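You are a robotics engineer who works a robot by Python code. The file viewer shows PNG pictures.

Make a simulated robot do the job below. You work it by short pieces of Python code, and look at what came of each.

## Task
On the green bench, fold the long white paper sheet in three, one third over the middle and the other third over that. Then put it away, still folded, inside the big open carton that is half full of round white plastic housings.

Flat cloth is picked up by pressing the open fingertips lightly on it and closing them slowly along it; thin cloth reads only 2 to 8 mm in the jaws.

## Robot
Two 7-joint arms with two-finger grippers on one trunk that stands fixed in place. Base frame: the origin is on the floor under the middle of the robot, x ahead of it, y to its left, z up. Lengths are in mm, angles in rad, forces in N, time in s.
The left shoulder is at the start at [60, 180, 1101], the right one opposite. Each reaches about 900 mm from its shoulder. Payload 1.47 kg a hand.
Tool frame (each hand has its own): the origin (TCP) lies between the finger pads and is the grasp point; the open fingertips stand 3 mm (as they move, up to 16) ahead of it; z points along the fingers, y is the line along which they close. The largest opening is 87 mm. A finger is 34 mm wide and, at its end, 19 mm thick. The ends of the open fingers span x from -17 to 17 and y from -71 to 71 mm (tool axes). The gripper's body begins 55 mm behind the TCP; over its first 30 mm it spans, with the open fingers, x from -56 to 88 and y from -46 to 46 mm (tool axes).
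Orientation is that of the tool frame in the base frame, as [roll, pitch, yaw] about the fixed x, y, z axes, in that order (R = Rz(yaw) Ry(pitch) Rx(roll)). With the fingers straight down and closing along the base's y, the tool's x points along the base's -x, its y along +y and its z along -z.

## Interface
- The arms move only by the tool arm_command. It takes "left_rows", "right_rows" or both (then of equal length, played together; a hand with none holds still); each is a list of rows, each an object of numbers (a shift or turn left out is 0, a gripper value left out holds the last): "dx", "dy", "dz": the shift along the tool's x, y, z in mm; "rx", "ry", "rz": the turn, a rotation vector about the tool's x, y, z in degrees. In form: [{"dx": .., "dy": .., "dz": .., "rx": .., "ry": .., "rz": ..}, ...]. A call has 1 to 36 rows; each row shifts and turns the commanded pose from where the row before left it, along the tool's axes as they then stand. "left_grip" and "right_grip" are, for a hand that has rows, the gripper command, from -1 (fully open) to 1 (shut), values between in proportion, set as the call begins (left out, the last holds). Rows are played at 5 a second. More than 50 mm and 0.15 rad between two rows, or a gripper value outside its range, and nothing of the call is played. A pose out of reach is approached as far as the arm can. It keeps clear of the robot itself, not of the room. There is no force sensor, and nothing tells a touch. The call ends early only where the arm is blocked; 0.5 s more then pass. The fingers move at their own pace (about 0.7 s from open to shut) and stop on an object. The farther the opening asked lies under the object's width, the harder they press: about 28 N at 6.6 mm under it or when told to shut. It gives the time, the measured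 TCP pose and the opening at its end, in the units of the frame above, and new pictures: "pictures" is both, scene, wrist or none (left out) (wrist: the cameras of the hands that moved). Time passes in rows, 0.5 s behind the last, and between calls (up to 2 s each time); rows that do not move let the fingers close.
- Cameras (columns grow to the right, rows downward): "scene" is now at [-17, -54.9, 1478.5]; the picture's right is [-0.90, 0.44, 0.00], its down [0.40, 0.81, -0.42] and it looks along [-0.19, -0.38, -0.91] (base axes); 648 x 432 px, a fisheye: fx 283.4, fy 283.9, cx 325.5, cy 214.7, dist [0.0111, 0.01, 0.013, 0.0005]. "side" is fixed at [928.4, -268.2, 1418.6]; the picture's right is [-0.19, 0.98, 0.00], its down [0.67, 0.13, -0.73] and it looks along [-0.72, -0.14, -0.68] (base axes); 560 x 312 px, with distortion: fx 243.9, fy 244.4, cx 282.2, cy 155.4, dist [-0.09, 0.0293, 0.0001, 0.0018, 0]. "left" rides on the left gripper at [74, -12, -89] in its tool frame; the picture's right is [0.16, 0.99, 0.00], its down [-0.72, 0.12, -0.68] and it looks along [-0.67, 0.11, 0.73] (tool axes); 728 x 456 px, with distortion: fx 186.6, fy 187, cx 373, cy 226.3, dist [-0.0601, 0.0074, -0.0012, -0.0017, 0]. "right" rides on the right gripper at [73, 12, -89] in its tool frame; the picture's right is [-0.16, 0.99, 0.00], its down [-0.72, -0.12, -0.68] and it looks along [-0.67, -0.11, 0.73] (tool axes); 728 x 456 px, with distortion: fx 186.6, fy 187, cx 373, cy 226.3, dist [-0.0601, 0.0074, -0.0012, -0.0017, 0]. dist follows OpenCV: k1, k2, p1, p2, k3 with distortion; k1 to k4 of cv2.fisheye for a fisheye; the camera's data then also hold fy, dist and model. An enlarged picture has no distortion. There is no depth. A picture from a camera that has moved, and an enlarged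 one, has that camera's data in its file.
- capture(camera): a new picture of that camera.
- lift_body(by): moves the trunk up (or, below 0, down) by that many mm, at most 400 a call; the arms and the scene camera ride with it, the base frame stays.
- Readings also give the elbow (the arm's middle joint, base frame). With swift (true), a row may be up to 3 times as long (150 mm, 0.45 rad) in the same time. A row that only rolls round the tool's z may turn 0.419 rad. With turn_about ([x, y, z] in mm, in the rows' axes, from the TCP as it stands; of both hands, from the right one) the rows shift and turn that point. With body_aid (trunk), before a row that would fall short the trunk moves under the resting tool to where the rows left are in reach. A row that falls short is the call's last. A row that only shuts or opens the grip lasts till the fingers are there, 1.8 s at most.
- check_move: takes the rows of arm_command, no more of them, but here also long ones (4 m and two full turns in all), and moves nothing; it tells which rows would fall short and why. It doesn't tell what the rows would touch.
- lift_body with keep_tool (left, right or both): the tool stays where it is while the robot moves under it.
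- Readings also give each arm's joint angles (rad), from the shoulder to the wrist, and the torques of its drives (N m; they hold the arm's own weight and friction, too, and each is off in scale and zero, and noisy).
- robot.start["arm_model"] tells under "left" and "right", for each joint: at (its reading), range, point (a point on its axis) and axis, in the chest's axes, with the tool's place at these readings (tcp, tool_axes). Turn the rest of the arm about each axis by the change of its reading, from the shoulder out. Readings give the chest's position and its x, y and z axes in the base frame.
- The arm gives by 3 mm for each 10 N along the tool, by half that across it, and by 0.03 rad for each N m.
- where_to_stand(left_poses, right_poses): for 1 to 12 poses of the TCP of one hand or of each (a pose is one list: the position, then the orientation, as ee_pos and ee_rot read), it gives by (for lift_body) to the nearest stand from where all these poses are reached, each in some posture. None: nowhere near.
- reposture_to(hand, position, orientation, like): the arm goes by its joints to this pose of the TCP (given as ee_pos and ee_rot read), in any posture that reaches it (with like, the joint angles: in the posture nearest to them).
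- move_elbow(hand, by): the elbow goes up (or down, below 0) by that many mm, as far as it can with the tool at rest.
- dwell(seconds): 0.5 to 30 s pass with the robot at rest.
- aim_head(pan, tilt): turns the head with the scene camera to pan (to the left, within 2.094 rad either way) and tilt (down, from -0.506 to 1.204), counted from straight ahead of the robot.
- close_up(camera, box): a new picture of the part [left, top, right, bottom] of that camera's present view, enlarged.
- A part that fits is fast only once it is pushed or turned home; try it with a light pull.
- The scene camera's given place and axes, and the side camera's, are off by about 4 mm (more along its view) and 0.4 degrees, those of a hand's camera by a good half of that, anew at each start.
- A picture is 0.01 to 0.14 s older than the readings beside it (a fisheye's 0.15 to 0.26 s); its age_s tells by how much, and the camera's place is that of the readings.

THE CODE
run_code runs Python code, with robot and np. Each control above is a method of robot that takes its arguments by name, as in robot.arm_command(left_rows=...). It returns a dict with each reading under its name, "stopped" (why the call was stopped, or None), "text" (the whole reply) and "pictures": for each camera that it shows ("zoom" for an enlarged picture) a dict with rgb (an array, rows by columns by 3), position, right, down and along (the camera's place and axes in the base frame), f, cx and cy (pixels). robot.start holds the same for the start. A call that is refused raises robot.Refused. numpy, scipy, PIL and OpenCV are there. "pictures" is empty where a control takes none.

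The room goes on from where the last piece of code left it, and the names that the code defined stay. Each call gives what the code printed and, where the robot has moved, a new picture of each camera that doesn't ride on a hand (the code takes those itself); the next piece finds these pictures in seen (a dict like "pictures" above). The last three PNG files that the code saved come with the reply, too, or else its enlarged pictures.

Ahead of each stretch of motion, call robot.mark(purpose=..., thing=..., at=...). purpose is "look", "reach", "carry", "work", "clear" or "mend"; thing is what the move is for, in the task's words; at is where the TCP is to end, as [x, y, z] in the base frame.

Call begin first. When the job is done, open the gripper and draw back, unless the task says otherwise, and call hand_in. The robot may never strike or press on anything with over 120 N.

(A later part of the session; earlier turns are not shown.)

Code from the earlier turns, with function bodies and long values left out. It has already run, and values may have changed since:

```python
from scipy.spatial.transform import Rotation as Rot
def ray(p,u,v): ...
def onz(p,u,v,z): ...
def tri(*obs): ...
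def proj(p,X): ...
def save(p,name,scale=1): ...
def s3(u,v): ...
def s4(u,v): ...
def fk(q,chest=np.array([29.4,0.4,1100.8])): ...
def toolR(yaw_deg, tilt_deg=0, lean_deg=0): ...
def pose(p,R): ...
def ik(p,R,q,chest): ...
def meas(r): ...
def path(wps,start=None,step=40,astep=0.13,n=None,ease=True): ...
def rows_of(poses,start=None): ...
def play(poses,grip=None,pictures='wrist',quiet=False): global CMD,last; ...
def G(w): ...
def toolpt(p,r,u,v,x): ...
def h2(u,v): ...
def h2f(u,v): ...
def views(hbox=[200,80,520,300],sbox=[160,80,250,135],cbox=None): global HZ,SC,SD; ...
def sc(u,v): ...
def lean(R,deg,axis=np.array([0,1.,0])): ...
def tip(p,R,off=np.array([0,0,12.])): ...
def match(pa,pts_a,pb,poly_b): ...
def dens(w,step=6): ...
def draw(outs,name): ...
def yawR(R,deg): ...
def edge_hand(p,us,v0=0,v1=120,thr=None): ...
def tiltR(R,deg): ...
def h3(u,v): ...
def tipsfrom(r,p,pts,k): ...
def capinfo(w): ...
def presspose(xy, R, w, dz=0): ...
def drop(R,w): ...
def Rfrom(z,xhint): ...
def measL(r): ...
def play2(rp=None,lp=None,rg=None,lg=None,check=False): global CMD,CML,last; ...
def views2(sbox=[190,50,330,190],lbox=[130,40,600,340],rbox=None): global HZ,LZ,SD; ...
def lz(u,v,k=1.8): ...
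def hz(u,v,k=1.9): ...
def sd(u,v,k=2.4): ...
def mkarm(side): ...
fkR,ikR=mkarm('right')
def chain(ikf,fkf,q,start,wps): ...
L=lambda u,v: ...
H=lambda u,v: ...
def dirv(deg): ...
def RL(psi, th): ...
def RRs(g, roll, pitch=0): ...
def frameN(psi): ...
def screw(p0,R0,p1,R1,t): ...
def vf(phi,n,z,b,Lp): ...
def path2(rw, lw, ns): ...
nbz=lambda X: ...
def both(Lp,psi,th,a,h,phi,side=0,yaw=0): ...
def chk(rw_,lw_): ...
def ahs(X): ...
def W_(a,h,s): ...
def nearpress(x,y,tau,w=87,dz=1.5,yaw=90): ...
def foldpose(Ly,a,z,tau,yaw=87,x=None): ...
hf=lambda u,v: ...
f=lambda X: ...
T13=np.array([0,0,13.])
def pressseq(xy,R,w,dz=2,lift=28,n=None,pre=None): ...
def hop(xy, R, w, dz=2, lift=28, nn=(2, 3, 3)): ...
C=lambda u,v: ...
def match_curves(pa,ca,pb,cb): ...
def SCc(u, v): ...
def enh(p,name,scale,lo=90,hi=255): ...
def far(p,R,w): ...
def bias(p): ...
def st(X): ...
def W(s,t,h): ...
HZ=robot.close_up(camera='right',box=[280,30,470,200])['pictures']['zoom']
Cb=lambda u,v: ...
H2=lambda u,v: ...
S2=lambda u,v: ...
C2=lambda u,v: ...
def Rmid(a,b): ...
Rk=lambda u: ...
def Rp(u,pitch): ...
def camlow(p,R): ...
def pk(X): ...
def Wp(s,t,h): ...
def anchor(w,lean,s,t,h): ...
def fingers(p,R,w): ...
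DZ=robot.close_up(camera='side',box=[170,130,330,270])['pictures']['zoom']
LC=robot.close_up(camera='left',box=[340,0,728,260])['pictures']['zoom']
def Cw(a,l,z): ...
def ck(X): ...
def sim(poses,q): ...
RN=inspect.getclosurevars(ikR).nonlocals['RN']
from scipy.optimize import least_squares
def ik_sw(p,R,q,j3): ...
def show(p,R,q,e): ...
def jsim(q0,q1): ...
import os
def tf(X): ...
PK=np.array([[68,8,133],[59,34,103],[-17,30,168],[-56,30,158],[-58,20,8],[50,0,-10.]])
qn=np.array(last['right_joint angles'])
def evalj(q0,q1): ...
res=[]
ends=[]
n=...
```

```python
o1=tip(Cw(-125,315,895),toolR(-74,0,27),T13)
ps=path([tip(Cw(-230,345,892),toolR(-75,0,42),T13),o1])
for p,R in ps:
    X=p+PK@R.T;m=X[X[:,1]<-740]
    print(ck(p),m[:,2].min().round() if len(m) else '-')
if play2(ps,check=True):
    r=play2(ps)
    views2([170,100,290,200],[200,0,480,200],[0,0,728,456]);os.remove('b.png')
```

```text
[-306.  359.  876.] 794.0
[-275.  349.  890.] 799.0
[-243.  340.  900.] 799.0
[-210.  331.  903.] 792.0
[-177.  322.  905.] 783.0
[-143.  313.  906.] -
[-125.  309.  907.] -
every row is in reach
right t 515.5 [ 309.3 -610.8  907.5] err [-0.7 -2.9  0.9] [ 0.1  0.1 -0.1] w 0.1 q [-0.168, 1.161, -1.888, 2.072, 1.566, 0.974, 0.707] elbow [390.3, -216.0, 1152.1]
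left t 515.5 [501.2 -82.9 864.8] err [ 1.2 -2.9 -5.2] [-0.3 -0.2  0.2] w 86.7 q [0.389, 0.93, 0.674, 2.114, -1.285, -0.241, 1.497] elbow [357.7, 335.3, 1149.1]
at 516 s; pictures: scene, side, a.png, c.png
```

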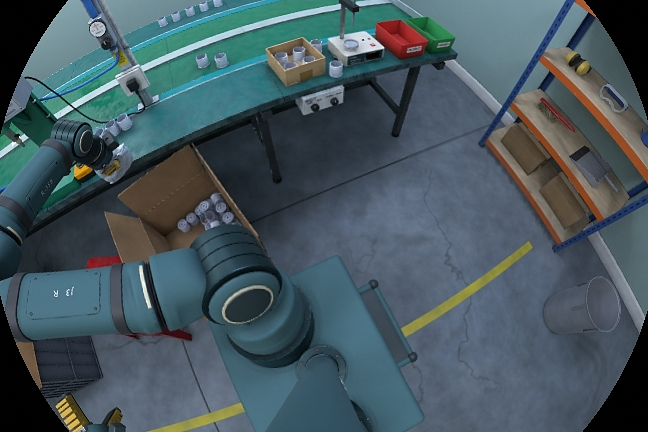

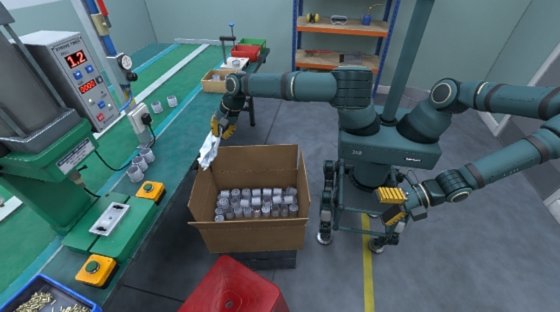

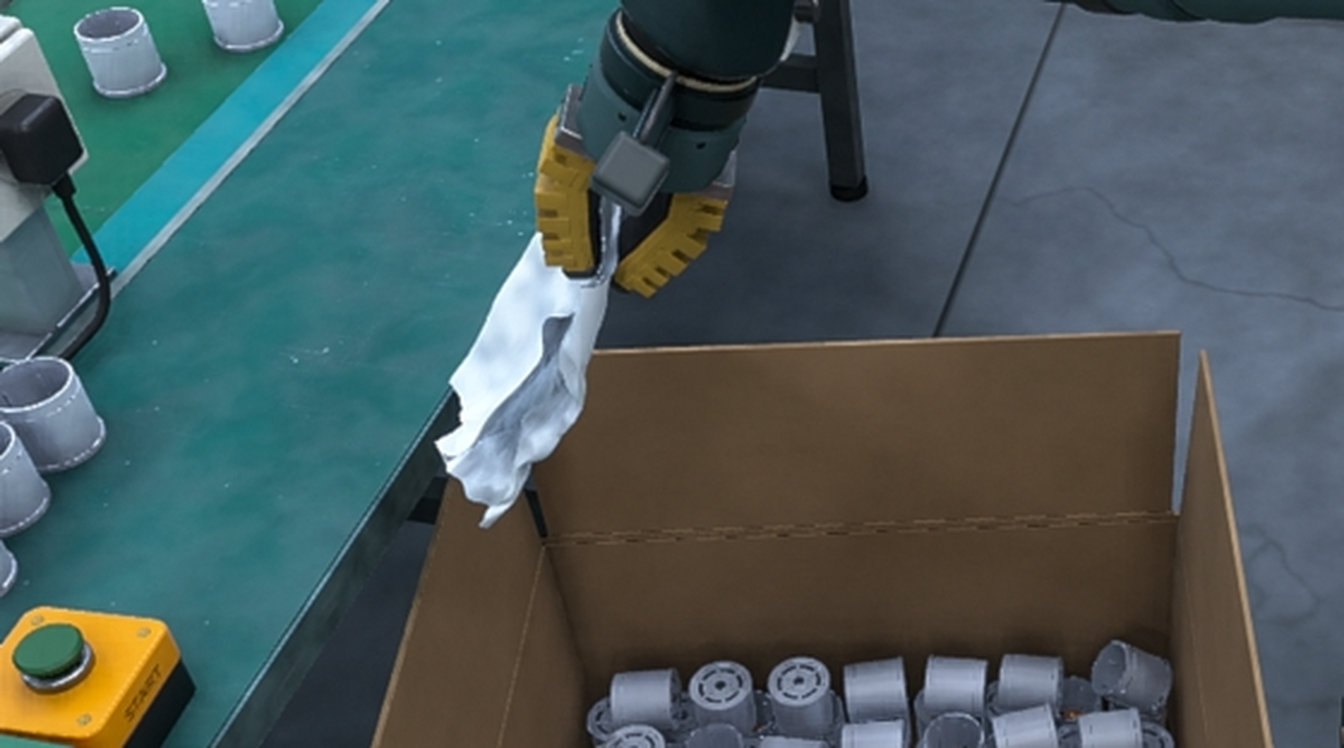

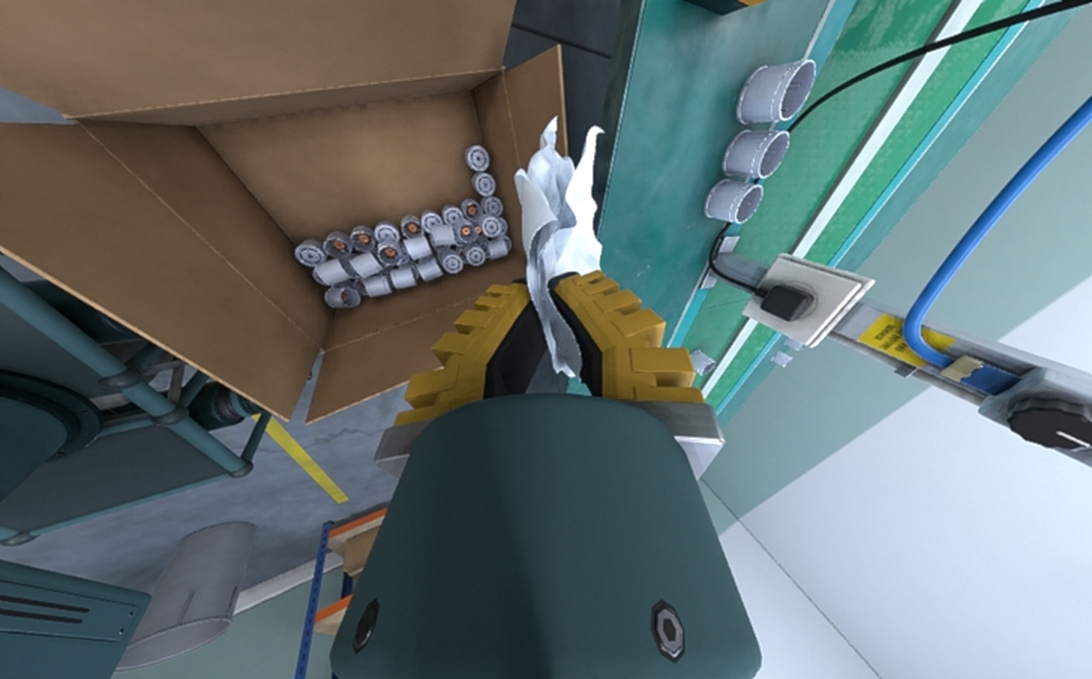

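```python
HA=HZ
HB=robot.close_up(camera='right',box=[30,20,400,260])['pictures']['zoom'];save(HB,'a.png',2)
print('rim+x+y',tri((DZ,808/2,414/2),(HA,76/1.5,119/1.5),(LC,676/1.5,3/1.5)))
print('rim+x-y',tri((DZ,341/2,435/2),(HA,503/1.5,69/1.5)))
print('rim-x+y',tri((DZ,774/2,170/2),(HA,323/1.5,350/1.5)))
print('+yflap -x',tri((DZ,790/2,76/2),(HA,290/1.5,420/1.5)))
print('-xflap +y',tri((DZ,774/2,63/2),(HA,307/1.5,422/1.5)))
print('-yflap +x',tri((DZ,293/2,333/2),(HA,559/1.5,45/1.5)))
print('h0',tri((DZ,432/2,385/2),(HA,478/1.5,183/1.5)),'h9',tri((DZ,756/2,338/2),(HA,308/1.5,253/1.5)))
for z in (265,275,285,295):
    print(z,[ck(onz(HA,u/1.5,v/1.5,z)) for u,v in ((195,126),(472,91),(331,318))])
print([ck(onz(HA,u/1.5,v/1.5,323)) for u,v in ((478,157),(478,183),(308,253),(386,232),(431,220))])
qn=np.array(last['right_joint angles'])
for z1,t1,j3,l1,a1 in ((780,25,-.42,255,-115),(780,25,-.5,245,-105),(760,25,-.45,250,-105),(800,27,-.5,255,-105),(800,27,-.6,250,-105)):
    ab=tip(Cw(a1,l1,z1),toolR(-72,0,t1),T13)
    q1,e=ik_sw(*ab,np.array([.7,.5,j3,2.2,.3,-.5,1.4]),j3);print((z1,t1,j3,l1,a1),q1.round(2),np.round(evalj(qn,q1)))
```

```text
rim+x+y (array([ 358.5, -280.6,  490.2]), [4.9, 3.6, 2.5])
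rim+x-y (array([ 468.9, -720.2,  494.2]), [1.7, 1.7])
rim-x+y (array([  30.8, -359.4,  483.7]), [5.0, 5.0])
+yflap -x (array([  26.9, -346.3,  638.8]), [1.6, 1.6])
-xflap +y (array([  23.1, -366. ,  649.9]), [3.0, 3.0])
-yflap +x (array([ 464.7, -726.9,  655.1]), [2.3, 2.3])
h0 (array([ 312.1, -711.9,  343.5]), [3.4, 3.4]) h9 (array([ 165.7, -356.1,  323.5]), [4.4, 4.4])
265 [array([  2.,   1., 265.]), array([  2., 463., 265.]), array([-374.,  -42.,  265.])]
275 [array([  2.,   5., 275.]), array([  1., 460., 275.]), array([-370.,  -38.,  275.])]
285 [array([  1.,   8., 285.]), array([  0., 458., 285.]), array([-365.,  -34.,  285.])]
295 [array([  0.,  12., 295.]), array([ -0., 455., 295.]), array([-361.,  -29.,  295.])]
[array([-104.,  427.,  323.]), array([-151.,  411.,  323.]), array([-203.,   34.,  323.]), array([-201.,  185.,  323.]), array([-201.,  283.,  323.])]
(780, 25, -0.42, 255, -115) [ 0.54  0.35 -0.42  2.26  0.95 -0.25  0.91] [312. 133.  55.  43.  38.]
(780, 25, -0.5, 245, -105) [ 0.44  0.37 -0.5   2.28  0.92 -0.24  0.98] [301. 139.  47.  33.  37.]
(760, 25, -0.45, 250, -105) [ 0.5   0.42 -0.45  2.26  0.78 -0.26  1.12] [323. 154.  42.  33.  42.]
(800, 27, -0.5, 255, -105) [ 0.43  0.32 -0.5   2.27  1.03 -0.26  0.85] [291. 118.  58.  51.  34.]
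(800, 27, -0.6, 250, -105) [ 0.33  0.33 -0.6   2.29  0.96 -0.24  0.94] [276. 120.  49.  53.  34.]
at 516 s; pictures: a.png
```

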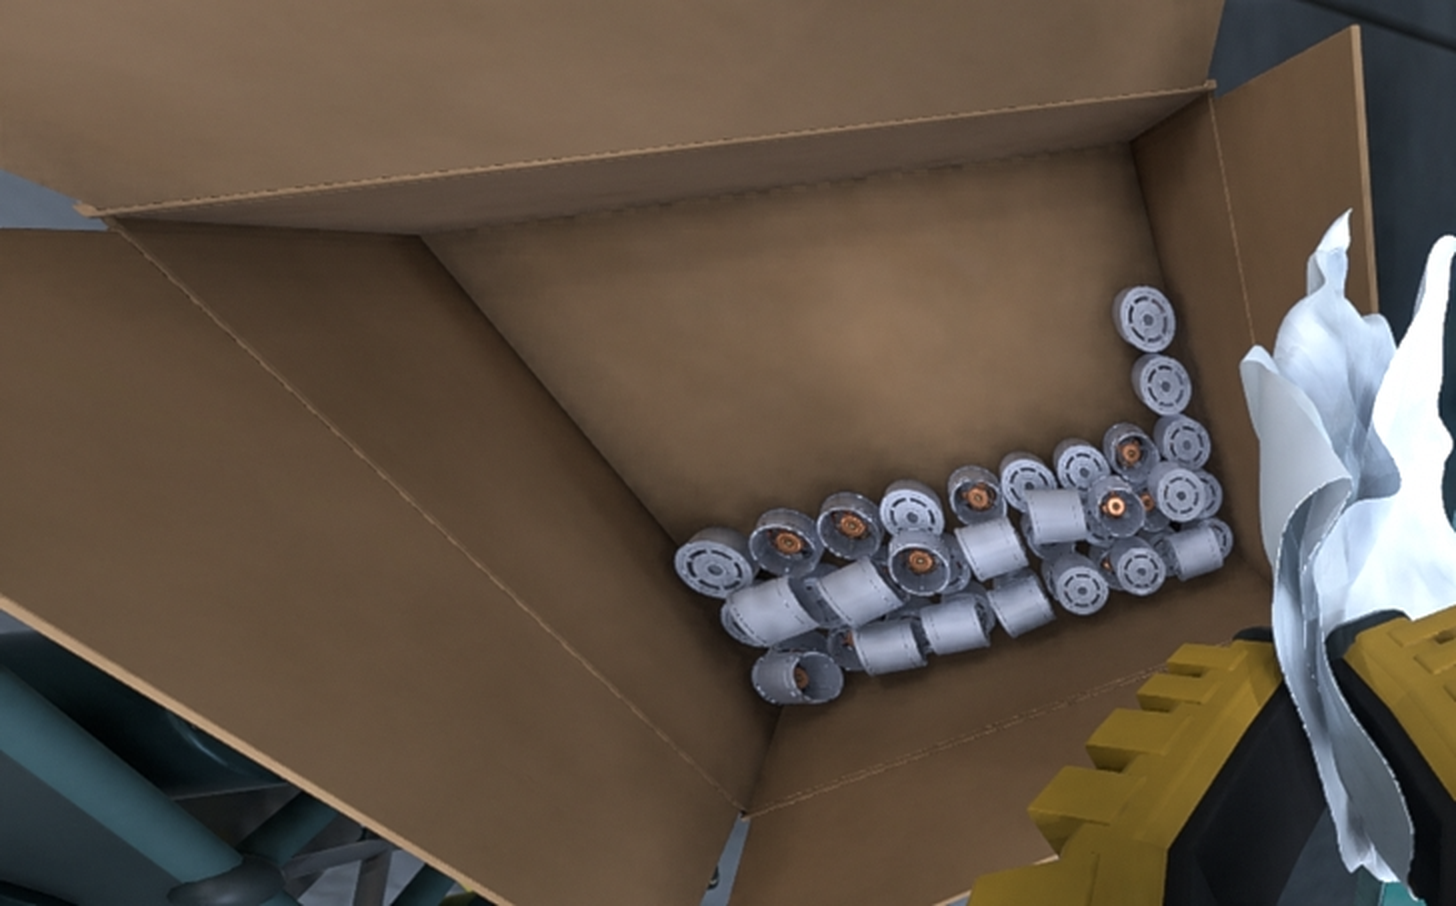

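```python
ab=tip(Cw(-102,252,765),toolR(-72,0,26),T13)
q1,e=ik_sw(*ab,np.array([.7,.5,-.42,2.2,.3,-.5,1.4]),-0.42);print(q1.round(2),np.round(evalj(qn,q1)))
try:
    r=robot.reposture_to(hand='right',position=[float(x) for x in ab[0]],orientation=[float(x) for x in Rot.from_matrix(ab[1]).as_euler('xyz')],like=[float(x) for x in q1])
    last=r;CMD=ab;print(r['text'])
    views2([170,100,290,200],[200,0,480,200],[0,0,728,456]);os.remove('b.png')
except robot.Refused as ex: print('refused',ex)
```

```text
[ 0.52  0.41 -0.42  2.26  0.82 -0.29  1.08] [327. 149.  47.  30.  42.]
refused it found no way there; nothing moved
at 516 s; pictures: scene, side
```

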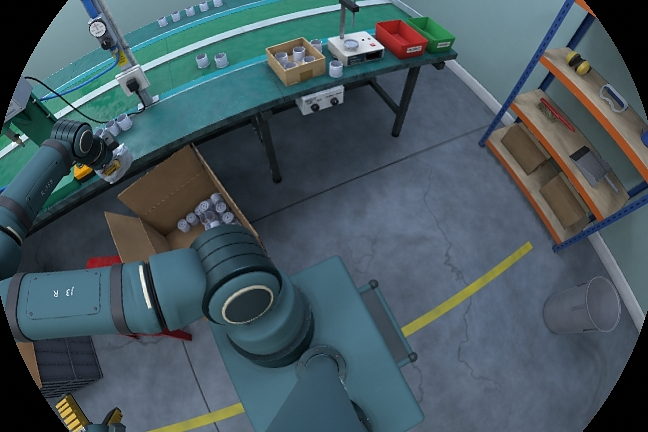

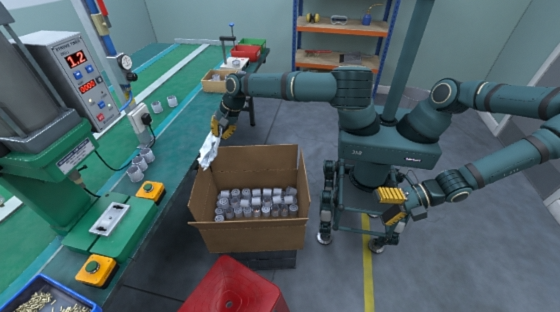

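```python
cands=[]
for z1 in (720,740,760,780,800):
  for t1 in (22,26,30):
    for j3 in (-0.45,-0.55,-0.65,-0.75):
      for l1 in (240,265):
        ab=tip(Cw(-102,l1,z1),toolR(-72,0,t1),T13)
        q1,e=ik_sw(*ab,np.array([.7,.5,j3,2.2,.3,-.5,1.4]),j3)
        if e<2 and q1[5]<-0.2 and q1[4]<1.1:
            ev=evalj(qn,q1)
            if ev[2]<40 and ev[3]>15: cands.append((ev,(z1,t1,j3,l1),ab,q1))
cands.sort(key=lambda x:x[0][2]-0.7*x[0][3])
for c in cands[:20]: print(np.round(c[0]),c[1],c[3].round(2))
```

```text
[262. 114.  35.  57.  39.] (800, 30, -0.75, 265) [ 0.22  0.39 -0.75  2.27  0.67 -0.23  1.27]
[272. 127.  35.  56.  40.] (800, 30, -0.75, 240) [ 0.17  0.37 -0.75  2.34  0.67 -0.29  1.28]
[299. 159.  16.  27.  49.] (760, 26, -0.75, 240) [ 0.23  0.5  -0.75  2.29  0.33 -0.23  1.66]
[338. 194.  16.  23.  50.] (720, 22, -0.55, 240) [ 0.44  0.56 -0.55  2.23  0.4  -0.22  1.57]
[317. 167.  16.  21.  51.] (740, 26, -0.65, 265) [ 0.36  0.55 -0.65  2.2   0.3  -0.23  1.66]
[347. 194.  24.  30.  47.] (720, 22, -0.45, 240) [ 0.52  0.54 -0.45  2.23  0.57 -0.25  1.37]
[324. 177.  16.  18.  52.] (740, 26, -0.65, 240) [ 0.33  0.54 -0.65  2.28  0.34 -0.28  1.65]
[306. 159.  24.  30.  46.] (760, 26, -0.65, 240) [ 0.31  0.47 -0.65  2.29  0.5  -0.25  1.46]
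[324. 167.  24.  30.  48.] (740, 26, -0.55, 265) [ 0.44  0.52 -0.55  2.2   0.48 -0.25  1.45]
[302. 149.  16.  17.  53.] (760, 30, -0.75, 265) [ 0.26  0.53 -0.75  2.25  0.27 -0.29  1.72]
[276. 142.  26.  30.  41.] (780, 26, -0.75, 240) [ 0.21  0.43 -0.75  2.3   0.58 -0.2   1.39]
[283. 131.  25.  29.  46.] (780, 30, -0.75, 265) [ 0.24  0.46 -0.75  2.26  0.44 -0.26  1.52]
[291. 143.  25.  29.  47.] (780, 30, -0.75, 240) [ 0.2   0.44 -0.75  2.33  0.47 -0.31  1.51]
[334. 177.  24.  25.  49.] (740, 26, -0.55, 240) [ 0.41  0.51 -0.55  2.28  0.48 -0.3   1.48]
[310. 149.  24.  25.  50.] (760, 30, -0.65, 265) [ 0.34  0.5  -0.65  2.25  0.42 -0.31  1.54]
[351. 186.  25.  23.  51.] (720, 26, -0.45, 265) [ 0.54  0.56 -0.45  2.19  0.49 -0.3   1.43]
[319. 160.  24.  21.  51.] (760, 30, -0.65, 240) [ 0.3   0.48 -0.65  2.32  0.44 -0.36  1.55]
[329. 176.  32.  30.  42.] (740, 22, -0.45, 240) [ 0.51  0.47 -0.45  2.24  0.74 -0.23  1.18]
[336. 167.  33.  30.  46.] (740, 26, -0.45, 265) [ 0.53  0.5  -0.45  2.2   0.62 -0.27  1.29]
[346. 177.  33.  29.  49.] (740, 26, -0.45, 240) [ 0.5   0.48 -0.45  2.28  0.59 -0.33  1.35]
at 516 s; pictures: none, as the robot has not moved
```

```python
fin=tip(Cw(-112,232,320),toolR(-73,0,48),T13)
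desc=[tip(Cw(-122,245,520),toolR(-73,0,28),T13),fin]
D={c[1]:c for c in cands}
for k in [(740,26,-0.55,265),(760,26,-0.65,240),(800,30,-0.75,265)]:
    c=D[k];print(k);sim(path(desc,start=c[2])[::2]+[fin],c[3])
```

```text
(740, 26, -0.55, 265)
tip [-105.  263.  721.] e0.0 [ 0.52  0.56 -0.48  2.2   0.44 -0.3   1.49] el [-139.   88. 1231.] wr [-112.  173.  905.] 
tip [-115.  256.  644.] e0.0 [ 0.69  0.75 -0.34  2.15  0.31 -0.48  1.62] el [-129.  131. 1164.] wr [-122.  163.  827.] 
tip [-121.  249.  568.] e0.0 [ 0.78  0.97 -0.28  2.04  0.26 -0.6   1.68] el [-119.  157. 1088.] wr [-127.  154.  749.] 
tip [-121.  243.  491.] e0.0 [ 0.82  1.2  -0.26  1.88  0.27 -0.73  1.72] el [-107.  163. 1004.] wr [-127.  138.  667.] 
tip [-119.  238.  415.] e0.0 [ 0.84  1.46 -0.25  1.67  0.33 -0.89  1.73] el [-99. 146. 911.] wr [-126.  111.  575.] fore@660 [-119.  120.  660.]
tip [-114.  233.  339.] e0.0 [ 0.87  1.73 -0.25  1.34  0.4  -0.97  1.68] el [-106.  107.  818.] wr [-122.   86.  481.] fore@660 [-114.   97.  660.]
tip [-112.  232.  320.] e0.0 [ 0.88  1.8  -0.25  1.24  0.43 -0.98  1.66] el [-111.   93.  795.] wr [-121.   80.  457.] fore@660 [-115.   88.  660.]
(760, 26, -0.65, 240)
tip [-105.  241.  742.] e0.0 [ 0.4   0.51 -0.57  2.28  0.45 -0.3   1.51] el [-138.   66. 1252.] wr [-111.  151.  926.] 
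tip [-114.  244.  668.] e0.0 [ 0.61  0.7  -0.4   2.21  0.3  -0.46  1.65] el [-124.  114. 1187.] wr [-120.  152.  851.] 
tip [-120.  245.  594.] e0.0 [ 0.72  0.9  -0.33  2.1   0.25 -0.57  1.72] el [-112.  145. 1114.] wr [-126.  151.  776.] 
tip [-122.  245.  520.] e0.0 [ 0.78  1.11 -0.3   1.95  0.24 -0.64  1.76] el [-104.  159. 1039.] wr [-127.  149.  701.] 
tip [-121.  243.  447.] e0.0 [ 0.8   1.35 -0.29  1.76  0.29 -0.81  1.77] el [-93. 152. 950.] wr [-127.  125.  615.] fore@660 [-123.  129.  660.]
tip [-117.  238.  374.] e0.0 [ 0.83  1.61 -0.29  1.51  0.37 -0.93  1.75] el [-93. 124. 861.] wr [-125.   99.  525.] fore@660 [-112.  109.  660.]
tip [-112.  232.  320.] e0.0 [ 0.86  1.81 -0.29  1.24  0.45 -0.97  1.7 ] el [-104.   89.  795.] wr [-121.   80.  457.] fore@660 [-111.   85.  660.]
tip [-112.  232.  320.] e0.0 [ 0.86  1.81 -0.29  1.24  0.45 -0.97  1.7 ] el [-104.   89.  795.] wr [-121.   80.  457.] fore@660 [-111.   85.  660.]
(800, 30, -0.75, 265)
tip [-104.  264.  781.] e0.0 [ 0.32  0.42 -0.65  2.27  0.58 -0.28  1.34] el [-155.   48. 1275.] wr [-112.  162.  959.] 
tip [-113.  258.  707.] e0.0 [ 0.58  0.59 -0.42  2.24  0.38 -0.44  1.55] el [-140.   99. 1219.] wr [-120.  158.  886.] 
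tip [-119.  253.  633.] e0.0 [ 0.71  0.79 -0.33  2.16  0.29 -0.56  1.65] el [-126.  136. 1151.] wr [-126.  154.  813.] 
tip [-122.  248.  559.] e0.0 [ 0.78  1.   -0.28  2.03  0.26 -0.63  1.7 ] el [-116.  158. 1077.] wr [-128.  151.  739.] 
tip [-121.  243.  485.] e0.0 [ 0.82  1.22 -0.26  1.87  0.27 -0.74  1.72] el [-105.  162.  996.] wr [-127.  136.  659.] fore@660 [-127.  136.  660.]
tip [-119.  238.  411.] e0.0 [ 0.84  1.47 -0.26  1.65  0.33 -0.89  1.73] el [-98. 144. 907.] wr [-126.  110.  571.] fore@660 [-118.  119.  660.]
tip [-114.  233.  338.] e0.0 [ 0.87  1.73 -0.26  1.34  0.41 -0.97  1.69] el [-105.  106.  818.] wr [-122.   86.  480.] fore@660 [-113.   97.  660.]
tip [-112.  232.  320.] e0.0 [ 0.88  1.8  -0.26  1.24  0.43 -0.98  1.67] el [-110.   93.  795.] wr [-121.   80.  457.] fore@660 [-114.   87.  660.]
at 516 s; pictures: none, as the robot has not moved
```

```python
for k in [(800,30,-0.75,265),(780,30,-0.75,265),(760,26,-0.65,240),(760,26,-0.75,240)]:
    ev,_,ab,q1=D[k]
    try:
        r=robot.reposture_to(hand='right',position=[float(x) for x in ab[0]],orientation=[float(x) for x in Rot.from_matrix(ab[1]).as_euler('xyz')],like=[float(x) for x in q1])
        last=r;CMD=ab;print(k,r['text'])
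        views2([170,100,290,200],[200,0,480,200],[0,0,728,456]);os.remove('b.png')
        break
    except robot.Refused as ex: print(k,'refused',ex)
```

```text
(800, 30, -0.75, 265) refused it found no way there; nothing moved
(780, 30, -0.75, 265) refused it found no way there; nothing moved
(760, 26, -0.65, 240) refused it found no way there; nothing moved
(760, 26, -0.75, 240) refused it found no way there; nothing moved
at 516 s; pictures: scene, side
```

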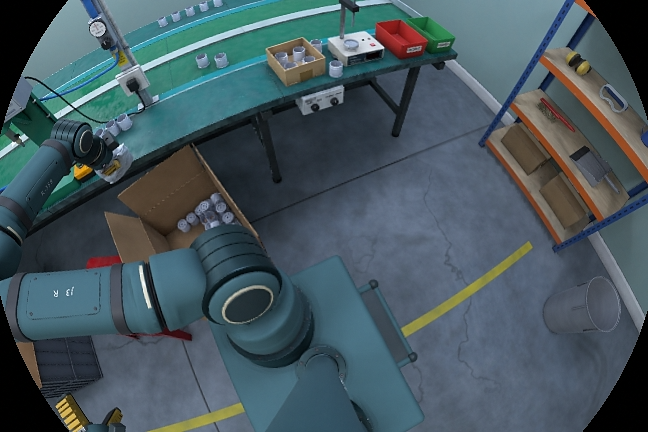

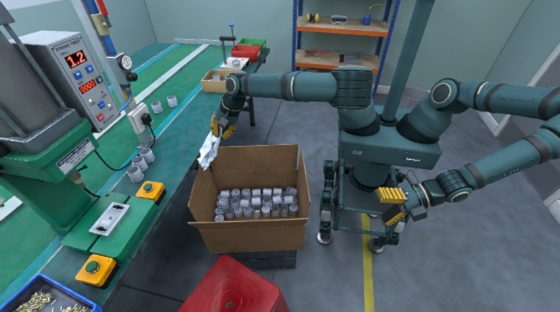

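```python
def elb(pose,q,j3s):
    for j3 in j3s:
        def f(x):
            a,b,_=fkR(x);return np.r_[a-pose[0],300*Rot.from_matrix(b@pose[1].T).as_rotvec(),100*(x[2]-j3),1.0*(x-q)]
        s=least_squares(f,np.clip(q,RN[:,0]+.03,RN[:,1]-.03),bounds=(RN[:,0]+.02,RN[:,1]-.02));q=s.x
        P=fkR(q)[2];wr=pose[0]-192*pose[1][:,2];d=wr-P[3];d/=np.linalg.norm(d)
        print('  e%.1f'%np.linalg.norm(s.fun[:6]),q.round(2),'el',P[3].round(),'fore',d.round(2),'z_t',pose[1][:,2].round(2))
    return q
print('here');elb(CMD,qn,np.arange(-1.8,0.01,0.15))
for z,yaw,tl in ((780,-73,28),(780,-73,40),(780,-60,28)):
    ab=tip(Cw(-125,260,z),toolR(yaw,0,tl),T13);q=qn
    for pp in path([ab]): q,e=ikR(*pp,q)
    print(z,yaw,tl,q.round(2));elb(ab,q,np.arange(-1.5,0.01,0.15))
```

```text
here
  e0.0 [-0.22  1.01 -1.8   2.08  1.48  0.8   0.71] el [ 365. -219. 1200.] fore [-0.23 -0.9  -0.36] z_t [ 0.13 -0.44 -0.89]
  e0.0 [-0.28  0.74 -1.65  2.08  1.25  0.51  0.81] el [ 304. -244. 1266.] fore [-0.05 -0.83 -0.56] z_t [ 0.13 -0.44 -0.89]
  e0.0 [-0.28  0.51 -1.5   2.08  0.85  0.3   1.12] el [ 244. -275. 1303.] fore [ 0.12 -0.74 -0.66] z_t [ 0.13 -0.44 -0.89]
  e0.0 [-0.23  0.36 -1.35  2.08  0.21  0.21  1.69] el [ 201. -300. 1316.] fore [ 0.25 -0.66 -0.71] z_t [ 0.13 -0.44 -0.89]
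  e0.0 [-0.14  0.27 -1.2   2.08 -0.32  0.22  2.18] el [ 173. -317. 1321.] fore [ 0.33 -0.61 -0.72] z_t [ 0.13 -0.44 -0.89]
  e0.0 [-0.02  0.21 -1.05  2.08 -0.61  0.25  2.43] el [ 156. -328. 1321.] fore [ 0.38 -0.58 -0.72] z_t [ 0.13 -0.44 -0.89]
  e0.0 [ 0.1   0.18 -0.9   2.08 -0.77  0.28  2.57] el [ 144. -336. 1321.] fore [ 0.42 -0.55 -0.72] z_t [ 0.13 -0.44 -0.89]
  e0.0 [ 0.23  0.15 -0.75  2.08 -0.86  0.3   2.65] el [ 135. -342. 1320.] fore [ 0.45 -0.54 -0.72] z_t [ 0.13 -0.44 -0.89]
  e0.0 [ 0.36  0.14 -0.6   2.08 -0.93  0.32  2.71] el [ 128. -347. 1319.] fore [ 0.47 -0.52 -0.71] z_t [ 0.13 -0.44 -0.89]
  e0.0 [ 0.5   0.13 -0.45  2.08 -0.98  0.34  2.75] el [ 122. -351. 1318.] fore [ 0.48 -0.51 -0.71] z_t [ 0.13 -0.44 -0.89]
  e0.0 [ 0.64  0.12 -0.3   2.08 -1.02  0.36  2.78] el [ 117. -355. 1317.] fore [ 0.5  -0.5  -0.71] z_t [ 0.13 -0.44 -0.89]
  e0.0 [ 0.78  0.12 -0.15  2.08 -1.05  0.37  2.81] el [ 112. -358. 1316.] fore [ 0.51 -0.49 -0.7 ] z_t [ 0.13 -0.44 -0.89]
  e0.0 [ 0.92  0.12 -0.    2.08 -1.08  0.39  2.83] el [ 108. -361. 1315.] fore [ 0.53 -0.48 -0.7 ] z_t [ 0.13 -0.44 -0.89]
780 -73 28 [-0.16  1.34 -1.64  2.29  2.02  0.92  0.43]
  e0.0 [-0.16  1.08 -1.5   2.29  2.04  0.67  0.25] el [ 384. -224. 1166.] fore [-0.33 -0.72 -0.61] z_t [ 0.14 -0.45 -0.88]
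  e0.0 [-0.12  0.85 -1.35  2.29  2.15  0.45  0.02] el [ 341. -262. 1220.] fore [-0.21 -0.61 -0.77] z_t [ 0.14 -0.45 -0.88]
  e0.0 [-0.05  0.68 -1.2   2.29  2.39  0.31 -0.31] el [ 301. -296. 1251.] fore [-0.09 -0.51 -0.86] z_t [ 0.14 -0.45 -0.88]
  e0.0 [ 0.05  0.56 -1.05  2.29  2.77  0.23 -0.76] el [ 268. -322. 1266.] fore [ 0.01 -0.43 -0.9 ] z_t [ 0.14 -0.45 -0.88]
  e6.2 [ 0.12  0.52 -0.98  2.28  2.84  0.21 -0.87] el [ 255. -335. 1269.] fore [ 0.05 -0.4  -0.92] z_t [ 0.14 -0.45 -0.88]
  e14.2 [ 0.19  0.49 -0.91  2.26  2.84  0.2  -0.9 ] el [ 244. -347. 1270.] fore [ 0.08 -0.36 -0.93] z_t [ 0.14 -0.45 -0.88]
  e22.9 [ 0.27  0.46 -0.83  2.25  2.84  0.19 -0.95] el [ 230. -359. 1271.] fore [ 0.12 -0.33 -0.94] z_t [ 0.14 -0.45 -0.88]
  e32.2 [ 0.38  0.42 -0.73  2.24  2.84  0.17 -0.99] el [ 213. -372. 1272.] fore [ 0.17 -0.29 -0.94] z_t [ 0.14 -0.45 -0.88]
  e41.7 [ 0.5   0.39 -0.61  2.23  2.84  0.16 -1.04] el [ 195. -384. 1273.] fore [ 0.23 -0.25 -0.94] z_t [ 0.14 -0.45 -0.88]
  e50.8 [ 0.64  0.35 -0.48  2.23  2.84  0.15 -1.09] el [ 176. -394. 1274.] fore [ 0.28 -0.22 -0.93] z_t [ 0.14 -0.45 -0.88]
  e59.3 [ 0.78  0.33 -0.34  2.23  2.84  0.14 -1.14] el [ 157. -401. 1275.] fore [ 0.33 -0.2  -0.92] z_t [ 0.14 -0.45 -0.88]
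780 -73 40 [-0.2   1.51 -1.63  2.38  2.38  0.96  0.32]
  e0.0 [-0.2   1.24 -1.5   2.38  2.48  0.77  0.03] el [ 406. -190. 1120.] fore [-0.43 -0.72 -0.54] z_t [ 0.19 -0.61 -0.77]
  e0.0 [-0.15  0.98 -1.35  2.38  2.68  0.62 -0.35] el [ 369. -236. 1189.] fore [-0.32 -0.59 -0.74] z_t [ 0.19 -0.61 -0.77]
  e2.2 [-0.1   0.84 -1.24  2.38  2.84  0.56 -0.61] el [ 340. -268. 1219.] fore [-0.24 -0.49 -0.84] z_t [ 0.19 -0.61 -0.77]
  e8.6 [-0.06  0.8  -1.21  2.37  2.84  0.55 -0.65] el [ 331. -280. 1225.] fore [-0.21 -0.46 -0.86] z_t [ 0.19 -0.61 -0.77]
  e16.1 [-0.02  0.75 -1.17  2.36  2.84  0.54 -0.7 ] el [ 319. -295. 1232.] fore [-0.18 -0.42 -0.89] z_t [ 0.19 -0.61 -0.77]
  e25.1 [ 0.04  0.69 -1.11  2.35  2.84  0.53 -0.76] el [ 303. -314. 1240.] fore [-0.13 -0.37 -0.92] z_t [ 0.19 -0.61 -0.77]
  e36.5 [ 0.14  0.61 -1.02  2.34  2.84  0.52 -0.85] el [ 279. -336. 1248.] fore [-0.06 -0.3  -0.95] z_t [ 0.19 -0.61 -0.77]
  e50.5 [ 0.29  0.52 -0.88  2.33  2.84  0.51 -0.96] el [ 246. -363. 1257.] fore [ 0.04 -0.22 -0.98] z_t [ 0.19 -0.61 -0.77]
  e64.0 [ 0.48  0.44 -0.7   2.33  2.84  0.51 -1.08] el [ 208. -387. 1264.] fore [ 0.15 -0.14 -0.98] z_t [ 0.19 -0.61 -0.77]
  e74.2 [ 0.67  0.38 -0.51  2.34  2.84  0.51 -1.17] el [ 178. -402. 1267.] fore [ 0.24 -0.1  -0.97] z_t [ 0.19 -0.61 -0.77]
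  e82.0 [ 0.85  0.34 -0.34  2.35  2.84  0.51 -1.24] el [ 153. -411. 1269.] fore [ 0.31 -0.07 -0.95] z_t [ 0.19 -0.61 -0.77]
780 -60 28 [-0.11  1.31 -1.64  2.3   2.08  1.04  0.13]
  e0.0 [-0.11  1.05 -1.5   2.3   2.08  0.8  -0.04] el [ 379. -243. 1169.] fore [-0.38 -0.69 -0.61] z_t [ 0.23 -0.41 -0.88]
  e0.0 [-0.07  0.82 -1.35  2.3   2.14  0.58 -0.24] el [ 333. -279. 1223.] fore [-0.24 -0.58 -0.77] z_t [ 0.23 -0.41 -0.88]
  e0.0 [ 0.01  0.65 -1.2   2.3   2.27  0.43 -0.46] el [ 291. -310. 1253.] fore [-0.12 -0.49 -0.86] z_t [ 0.23 -0.41 -0.88]
  e0.0 [ 0.1   0.54 -1.05  2.3   2.47  0.34 -0.72] el [ 258. -334. 1268.] fore [-0.02 -0.42 -0.91] z_t [ 0.23 -0.41 -0.88]
  e0.0 [ 0.22  0.46 -0.9   2.3   2.7   0.28 -1.01] el [ 231. -351. 1275.] fore [ 0.06 -0.37 -0.93] z_t [ 0.23 -0.41 -0.88]
  e3.1 [ 0.32  0.41 -0.78  2.3   2.84  0.26 -1.19] el [ 213. -364. 1277.] fore [ 0.11 -0.33 -0.94] z_t [ 0.23 -0.41 -0.88]
  e10.7 [ 0.43  0.39 -0.68  2.29  2.84  0.25 -1.23] el [ 199. -375. 1277.] fore [ 0.15 -0.3  -0.94] z_t [ 0.23 -0.41 -0.88]
  e18.2 [ 0.54  0.36 -0.57  2.28  2.84  0.23 -1.27] el [ 185. -385. 1277.] fore [ 0.2  -0.27 -0.94] z_t [ 0.23 -0.41 -0.88]
  e25.5 [ 0.66  0.34 -0.45  2.27  2.84  0.22 -1.31] el [ 170. -393. 1277.] fore [ 0.24 -0.25 -0.94] z_t [ 0.23 -0.41 -0.88]
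  e32.5 [ 0.79  0.32 -0.32  2.27  2.84  0.21 -1.35] el [ 155. -401. 1276.] fore [ 0.28 -0.23 -0.93] z_t [ 0.23 -0.41 -0.88]
  e39.0 [ 0.93  0.3  -0.19  2.27  2.84  0.19 -1.38] el [ 141. -406. 1276.] fore [ 0.32 -0.21 -0.92] z_t [ 0.23 -0.41 -0.88]
at 516 s; pictures: none, as the robot has not moved
```

```python
import io,contextlib
for j3e in (-1.65,-1.58,-1.5,-1.42):
    with contextlib.redirect_stdout(io.StringIO()): q=elb(CMD,qn,np.linspace(-1.85,j3e,8))
    print('== j3',j3e,q.round(2),'elbow rise',(fkR(q)[2][3][2]-fkR(qn)[2][3][2]).round())
    ps=path([tip(Cw(-122,270,740),toolR(-73,0,30),T13)]+desc,step=10,ease=False)
    for i,pp in enumerate(ps):
        q,e=ikR(*pp,q)
        if i%7==6 or i==len(ps)-1:
            el=fkR(q)[2][3];wr=pp[0]-192*pp[1][:,2];f=wr+(el-wr)*(660-wr[2])/(el[2]-wr[2])
            print(ck(pp[0]),'e%.0f'%e,q.round(2),'el',ck(el),ck(f) if wr[2]<660 else '')
```

```text
== j3 -1.65 [-0.28  0.74 -1.65  2.08  1.25  0.51  0.81] elbow rise 112.0
[-124.  286.  840.] e0 [-0.17  0.73 -1.44  2.19  1.75  0.36  0.34] el [ -44.  -24. 1254.] 
[-122.  268.  773.] e0 [-0.09  1.01 -1.38  2.25  2.19  0.57  0.09] el [  21.  -21. 1174.] 
[-122.  257.  705.] e0 [-0.    1.21 -1.28  2.22  2.41  0.68  0.04] el [  52.  -14. 1099.] 
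[-123.  249.  636.] e0 [ 0.07  1.39 -1.18  2.14  2.57  0.73  0.02] el [  63.   -9. 1030.] 
[-123.  242.  566.] e0 [ 0.14  1.54 -1.1   2.02  2.7   0.73  0.03] el [ 62.  -8. 966.] 
[-121.  236.  497.] e0 [ 0.09  1.9  -1.18  1.87  2.84  0.76  0.27] el [ 56. -71. 856.] 
[-118.  230.  428.] e41 [ 0.12  2.04 -1.21  1.66  2.84  0.58  0.42] el [ 36. -85. 811.] [-69.  42. 660.]
[-115.  224.  358.] e88 [ 0.25  2.04 -1.16  1.39  2.84  0.37  0.35] el [ 15. -53. 796.] [-47.  11. 660.]
[-112.  222.  329.] e108 [ 0.32  2.04 -1.13  1.27  2.84  0.29  0.31] el [  1. -36. 788.] [-46.   9. 660.]
== j3 -1.58 [-0.29  0.62 -1.58  2.08  1.09  0.4   0.92] elbow rise 133.0
[-124.  286.  840.] e0 [-0.12  0.59 -1.31  2.19  1.79  0.21  0.23] el [ -86.   -8. 1277.] 
[-122.  268.  773.] e0 [-0.07  0.94 -1.33  2.25  2.23  0.51  0.01] el [   6.  -12. 1190.] 
[-122.  257.  705.] e0 [ 0.02  1.16 -1.24  2.22  2.45  0.64 -0.04] el [  42.   -4. 1113.] 
[-123.  249.  636.] e0 [ 0.09  1.34 -1.14  2.14  2.6   0.7  -0.05] el [  56.    2. 1042.] 
[-123.  242.  566.] e0 [ 0.16  1.5  -1.07  2.02  2.72  0.71 -0.04] el [ 57.   3. 977.] 
[-121.  236.  497.] e0 [ 0.09  1.9  -1.18  1.87  2.84  0.76  0.27] el [ 56. -71. 856.] 
[-118.  230.  428.] e41 [ 0.12  2.04 -1.21  1.66  2.84  0.58  0.42] el [ 36. -85. 811.] [-69.  42. 660.]
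[-115.  224.  358.] e88 [ 0.25  2.04 -1.16  1.39  2.84  0.37  0.35] el [ 15. -53. 796.] [-47.  11. 660.]
[-112.  222.  329.] e108 [ 0.32  2.04 -1.13  1.27  2.84  0.29  0.31] el [  1. -36. 788.] [-46.   9. 660.]
== j3 -1.5 [-0.28  0.51 -1.5   2.08  0.84  0.3   1.12] elbow rise 148.0
[-124.  286.  840.] e0 [ 0.08  0.37 -0.98  2.19  0.87 -0.05  1.03] el [-158.   19. 1297.] 
[-122.  268.  773.] e0 [ 0.53  0.44 -0.48  2.25  0.56 -0.32  1.32] el [-171.   73. 1261.] 
[-122.  257.  705.] e0 [ 0.7   0.61 -0.32  2.22  0.4  -0.48  1.49] el [-155.  115. 1206.] 
[-123.  249.  636.] e0 [ 0.79  0.8  -0.25  2.14  0.34 -0.58  1.57] el [-141.  147. 1142.] 
[-123.  242.  566.] e0 [ 0.85  0.99 -0.21  2.02  0.3  -0.64  1.61] el [-132.  166. 1074.] 
[-121.  236.  497.] e0 [ 0.88  1.2  -0.2   1.87  0.3  -0.76  1.64] el [-122.  170.  998.] 
[-118.  230.  428.] e0 [ 0.89  1.43 -0.19  1.68  0.32 -0.9   1.65] el [-114.  155.  914.] [-123.  122.  660.]
[-115.  224.  358.] e0 [ 0.91  1.68 -0.2   1.39  0.37 -0.99  1.64] el [-117.  121.  831.] [-119.  104.  660.]
[-112.  222.  329.] e0 [ 0.92  1.79 -0.2   1.24  0.39 -1.    1.61] el [-122.   99.  795.] [-122.   92.  660.]
== j3 -1.42 [-0.26  0.42 -1.42  2.08  0.52  0.23  1.4 ] elbow rise 158.0
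[-124.  286.  840.] e0 [ 0.05  0.39 -1.02  2.19  0.55 -0.04  1.37] el [-152.   17. 1296.] 
[-122.  268.  773.] e0 [ 0.41  0.47 -0.62  2.25  0.4  -0.29  1.52] el [-151.   65. 1260.] 
[-122.  257.  705.] e0 [ 0.58  0.64 -0.46  2.22  0.29 -0.45  1.65] el [-132.  105. 1206.] 
[-123.  249.  636.] e0 [ 0.68  0.83 -0.38  2.14  0.24 -0.56  1.73] el [-115.  136. 1142.] 
[-123.  242.  566.] e0 [ 0.74  1.02 -0.33  2.02  0.23 -0.62  1.77] el [-104.  153. 1073.] 
[-121.  236.  497.] e0 [ 0.78  1.23 -0.31  1.87  0.26 -0.73  1.79] el [-93. 155. 997.] 
[-118.  230.  428.] e0 [ 0.79  1.46 -0.31  1.68  0.33 -0.87  1.79] el [-84. 139. 913.] [-115.  118.  660.]
[-115.  224.  358.] e0 [ 0.82  1.7  -0.31  1.39  0.42 -0.95  1.75] el [-91. 105. 831.] [-107.   97.  660.]
[-112.  222.  329.] e0 [ 0.84  1.82 -0.31  1.24  0.46 -0.96  1.72] el [-99.  85. 795.] [-108.   83.  660.]
at 516 s; pictures: none, as the robot has not moved
```

```python
r=robot.move_elbow(hand='right',by=158);last=r;print(r['text'])
ps=path([tip(Cw(-122,270,740),toolR(-73,0,30),T13)]+desc)
play2(ps,check=True)
views2([170,100,290,200],[200,0,480,200],[0,0,728,456]);os.remove('b.png')
```

```text
t: 517.7
left_ee_pos: [501.3, -83.1, 864.4]
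left_ee_rot: [-2.002, 0.002, -2.876]
left_grip_width: 86.7
left_joint angles: [0.387, 0.934, 0.67, 2.112, -1.283, -0.244, 1.492]
left_joint torques: [-9.0, -17.38, 9.46, -4.28, -0.19, -1.36, 0.01]
left_elbow: [354.3, 334.6, 1146.8]
right_ee_pos: [308.9, -611.2, 907.2]
right_ee_rot: [2.673, 0.001, 0.28]
right_grip_width: 0.1
right_joint angles: [-0.264, 0.48, -1.475, 2.073, 0.75, 0.281, 1.19]
right_joint torques: [-3.31, -6.45, -3.1, -6.73, 0.3, -0.66, -0.14]
right_elbow: [236.2, -284.1, 1304.8]
trunk travel left (down, up): [0.0, 230.0]
chest position: [29.2, -0.9, 1000.0]
chest axes: [[1.0, 0.0, -0.0001], [0.0, 1.0, 0.0], [0.0001, 0.0, 1.0]]
head pan, tilt: [-2.026, 1.134]
every row is in reach
at 518 s; pictures: scene, side, a.png, c.png
```

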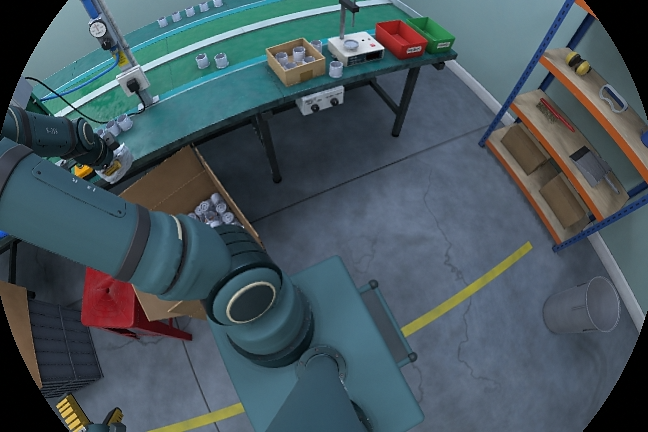

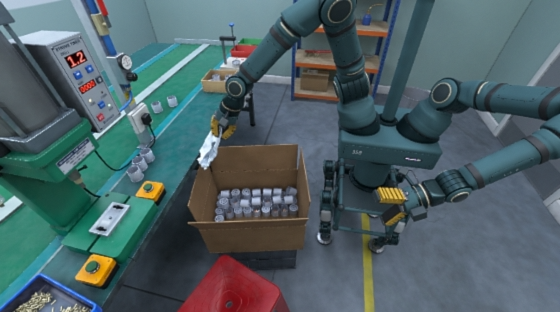

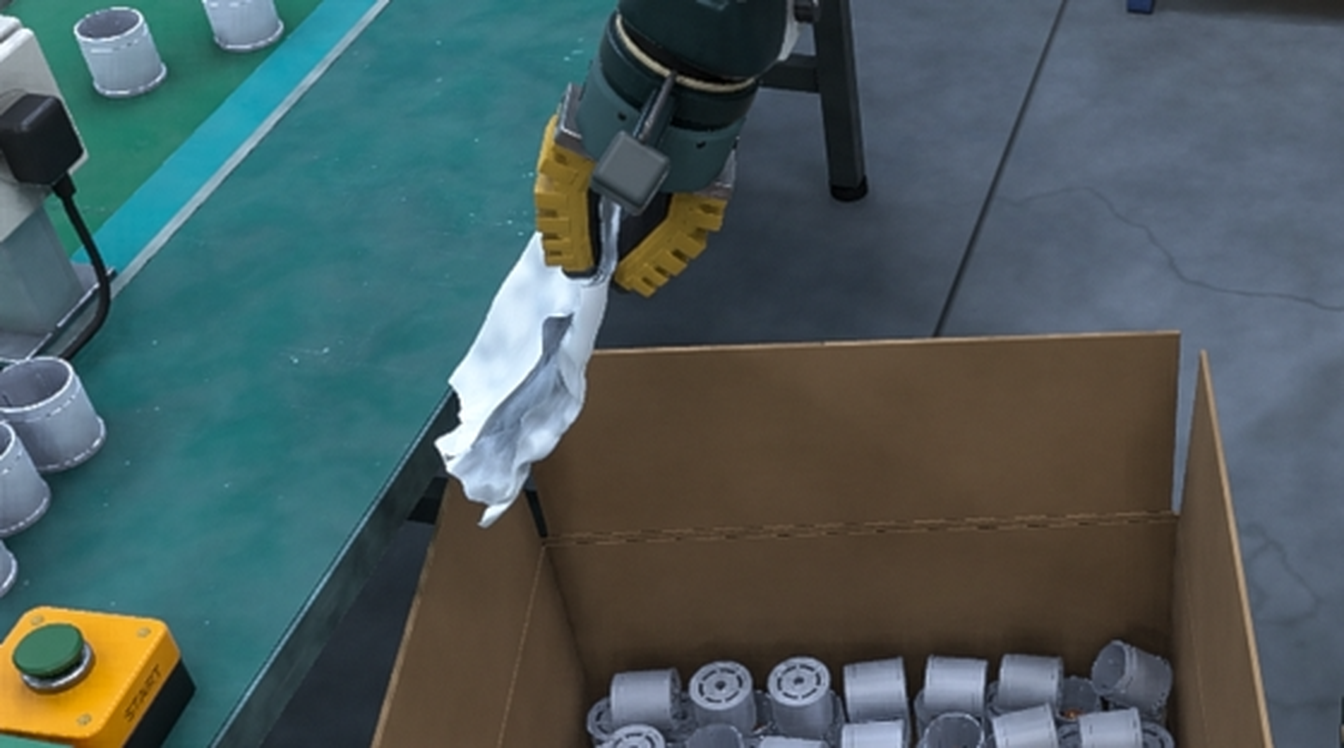

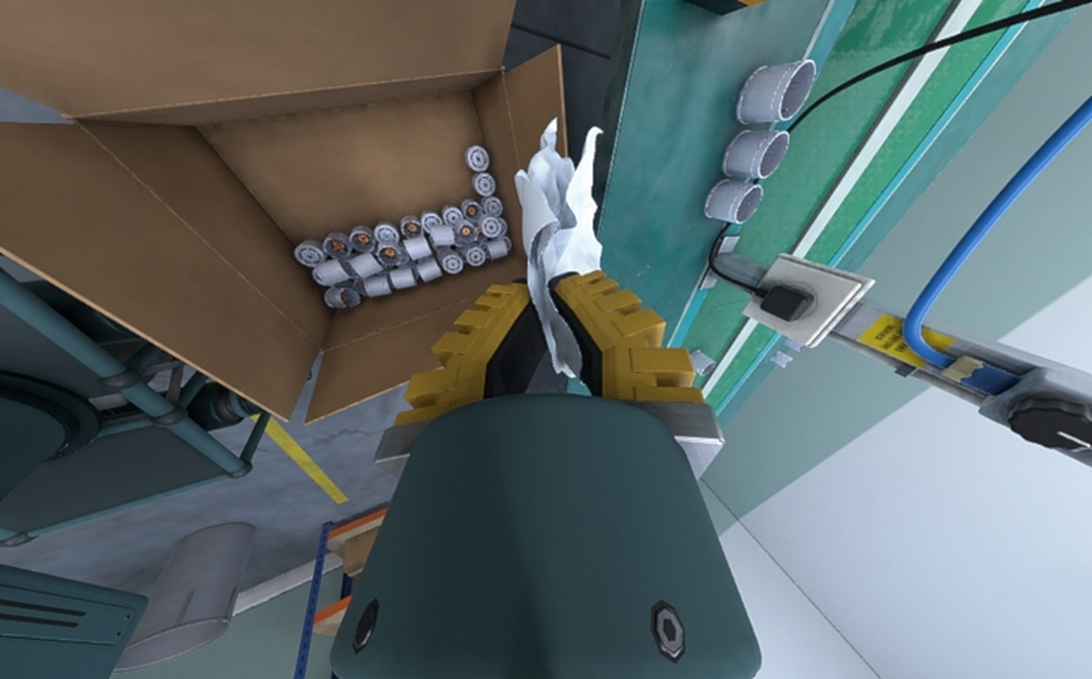

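```python
robot.mark(purpose='carry',thing='folded paper sheet',at=[300,-518,335])
mid=tip(Cw(-118,228,450),toolR(-71,0,38),T13)
ps=path([tip(Cw(-122,270,740),toolR(-73,0,30),T13),tip(Cw(-122,240,560),toolR(-72,0,31),T13),mid],step=36)
if play2(ps,check=True):
    r=play2(ps)
    p,R=meas(r);print('elbow',ck(r['right_elbow']),'wrist',ck(p-192*R[:,2]),'tip',ck(p+13*R[:,2]))
    views2([190,100,350,260],[200,0,480,200],[0,0,728,456]);os.remove('b.png')
```

```text
every row is in reach
right t 520.9 [ 291.1 -518.6  459.8] err [-4.   1.3 -0.4] [-0.1  0.2  0.1] w 0.1 q [0.864, 1.361, -0.215, 1.812, 0.279, -0.953, 1.684] elbow [291.7, -458.5, 942.0]
left t 520.9 [501.2 -83.2 864.5] err [ 1.2 -3.2 -5.5] [-0.3 -0.2  0.2] w 86.7 q [0.386, 0.937, 0.665, 2.112, -1.278, -0.248, 1.487] elbow [356.6, 334.1, 1152.8]
elbow [-107.  159.  942.] wrist [-133.  100.  611.] tip [-122.  226.  450.]
at 521 s; pictures: scene, side, a.png, c.png
```

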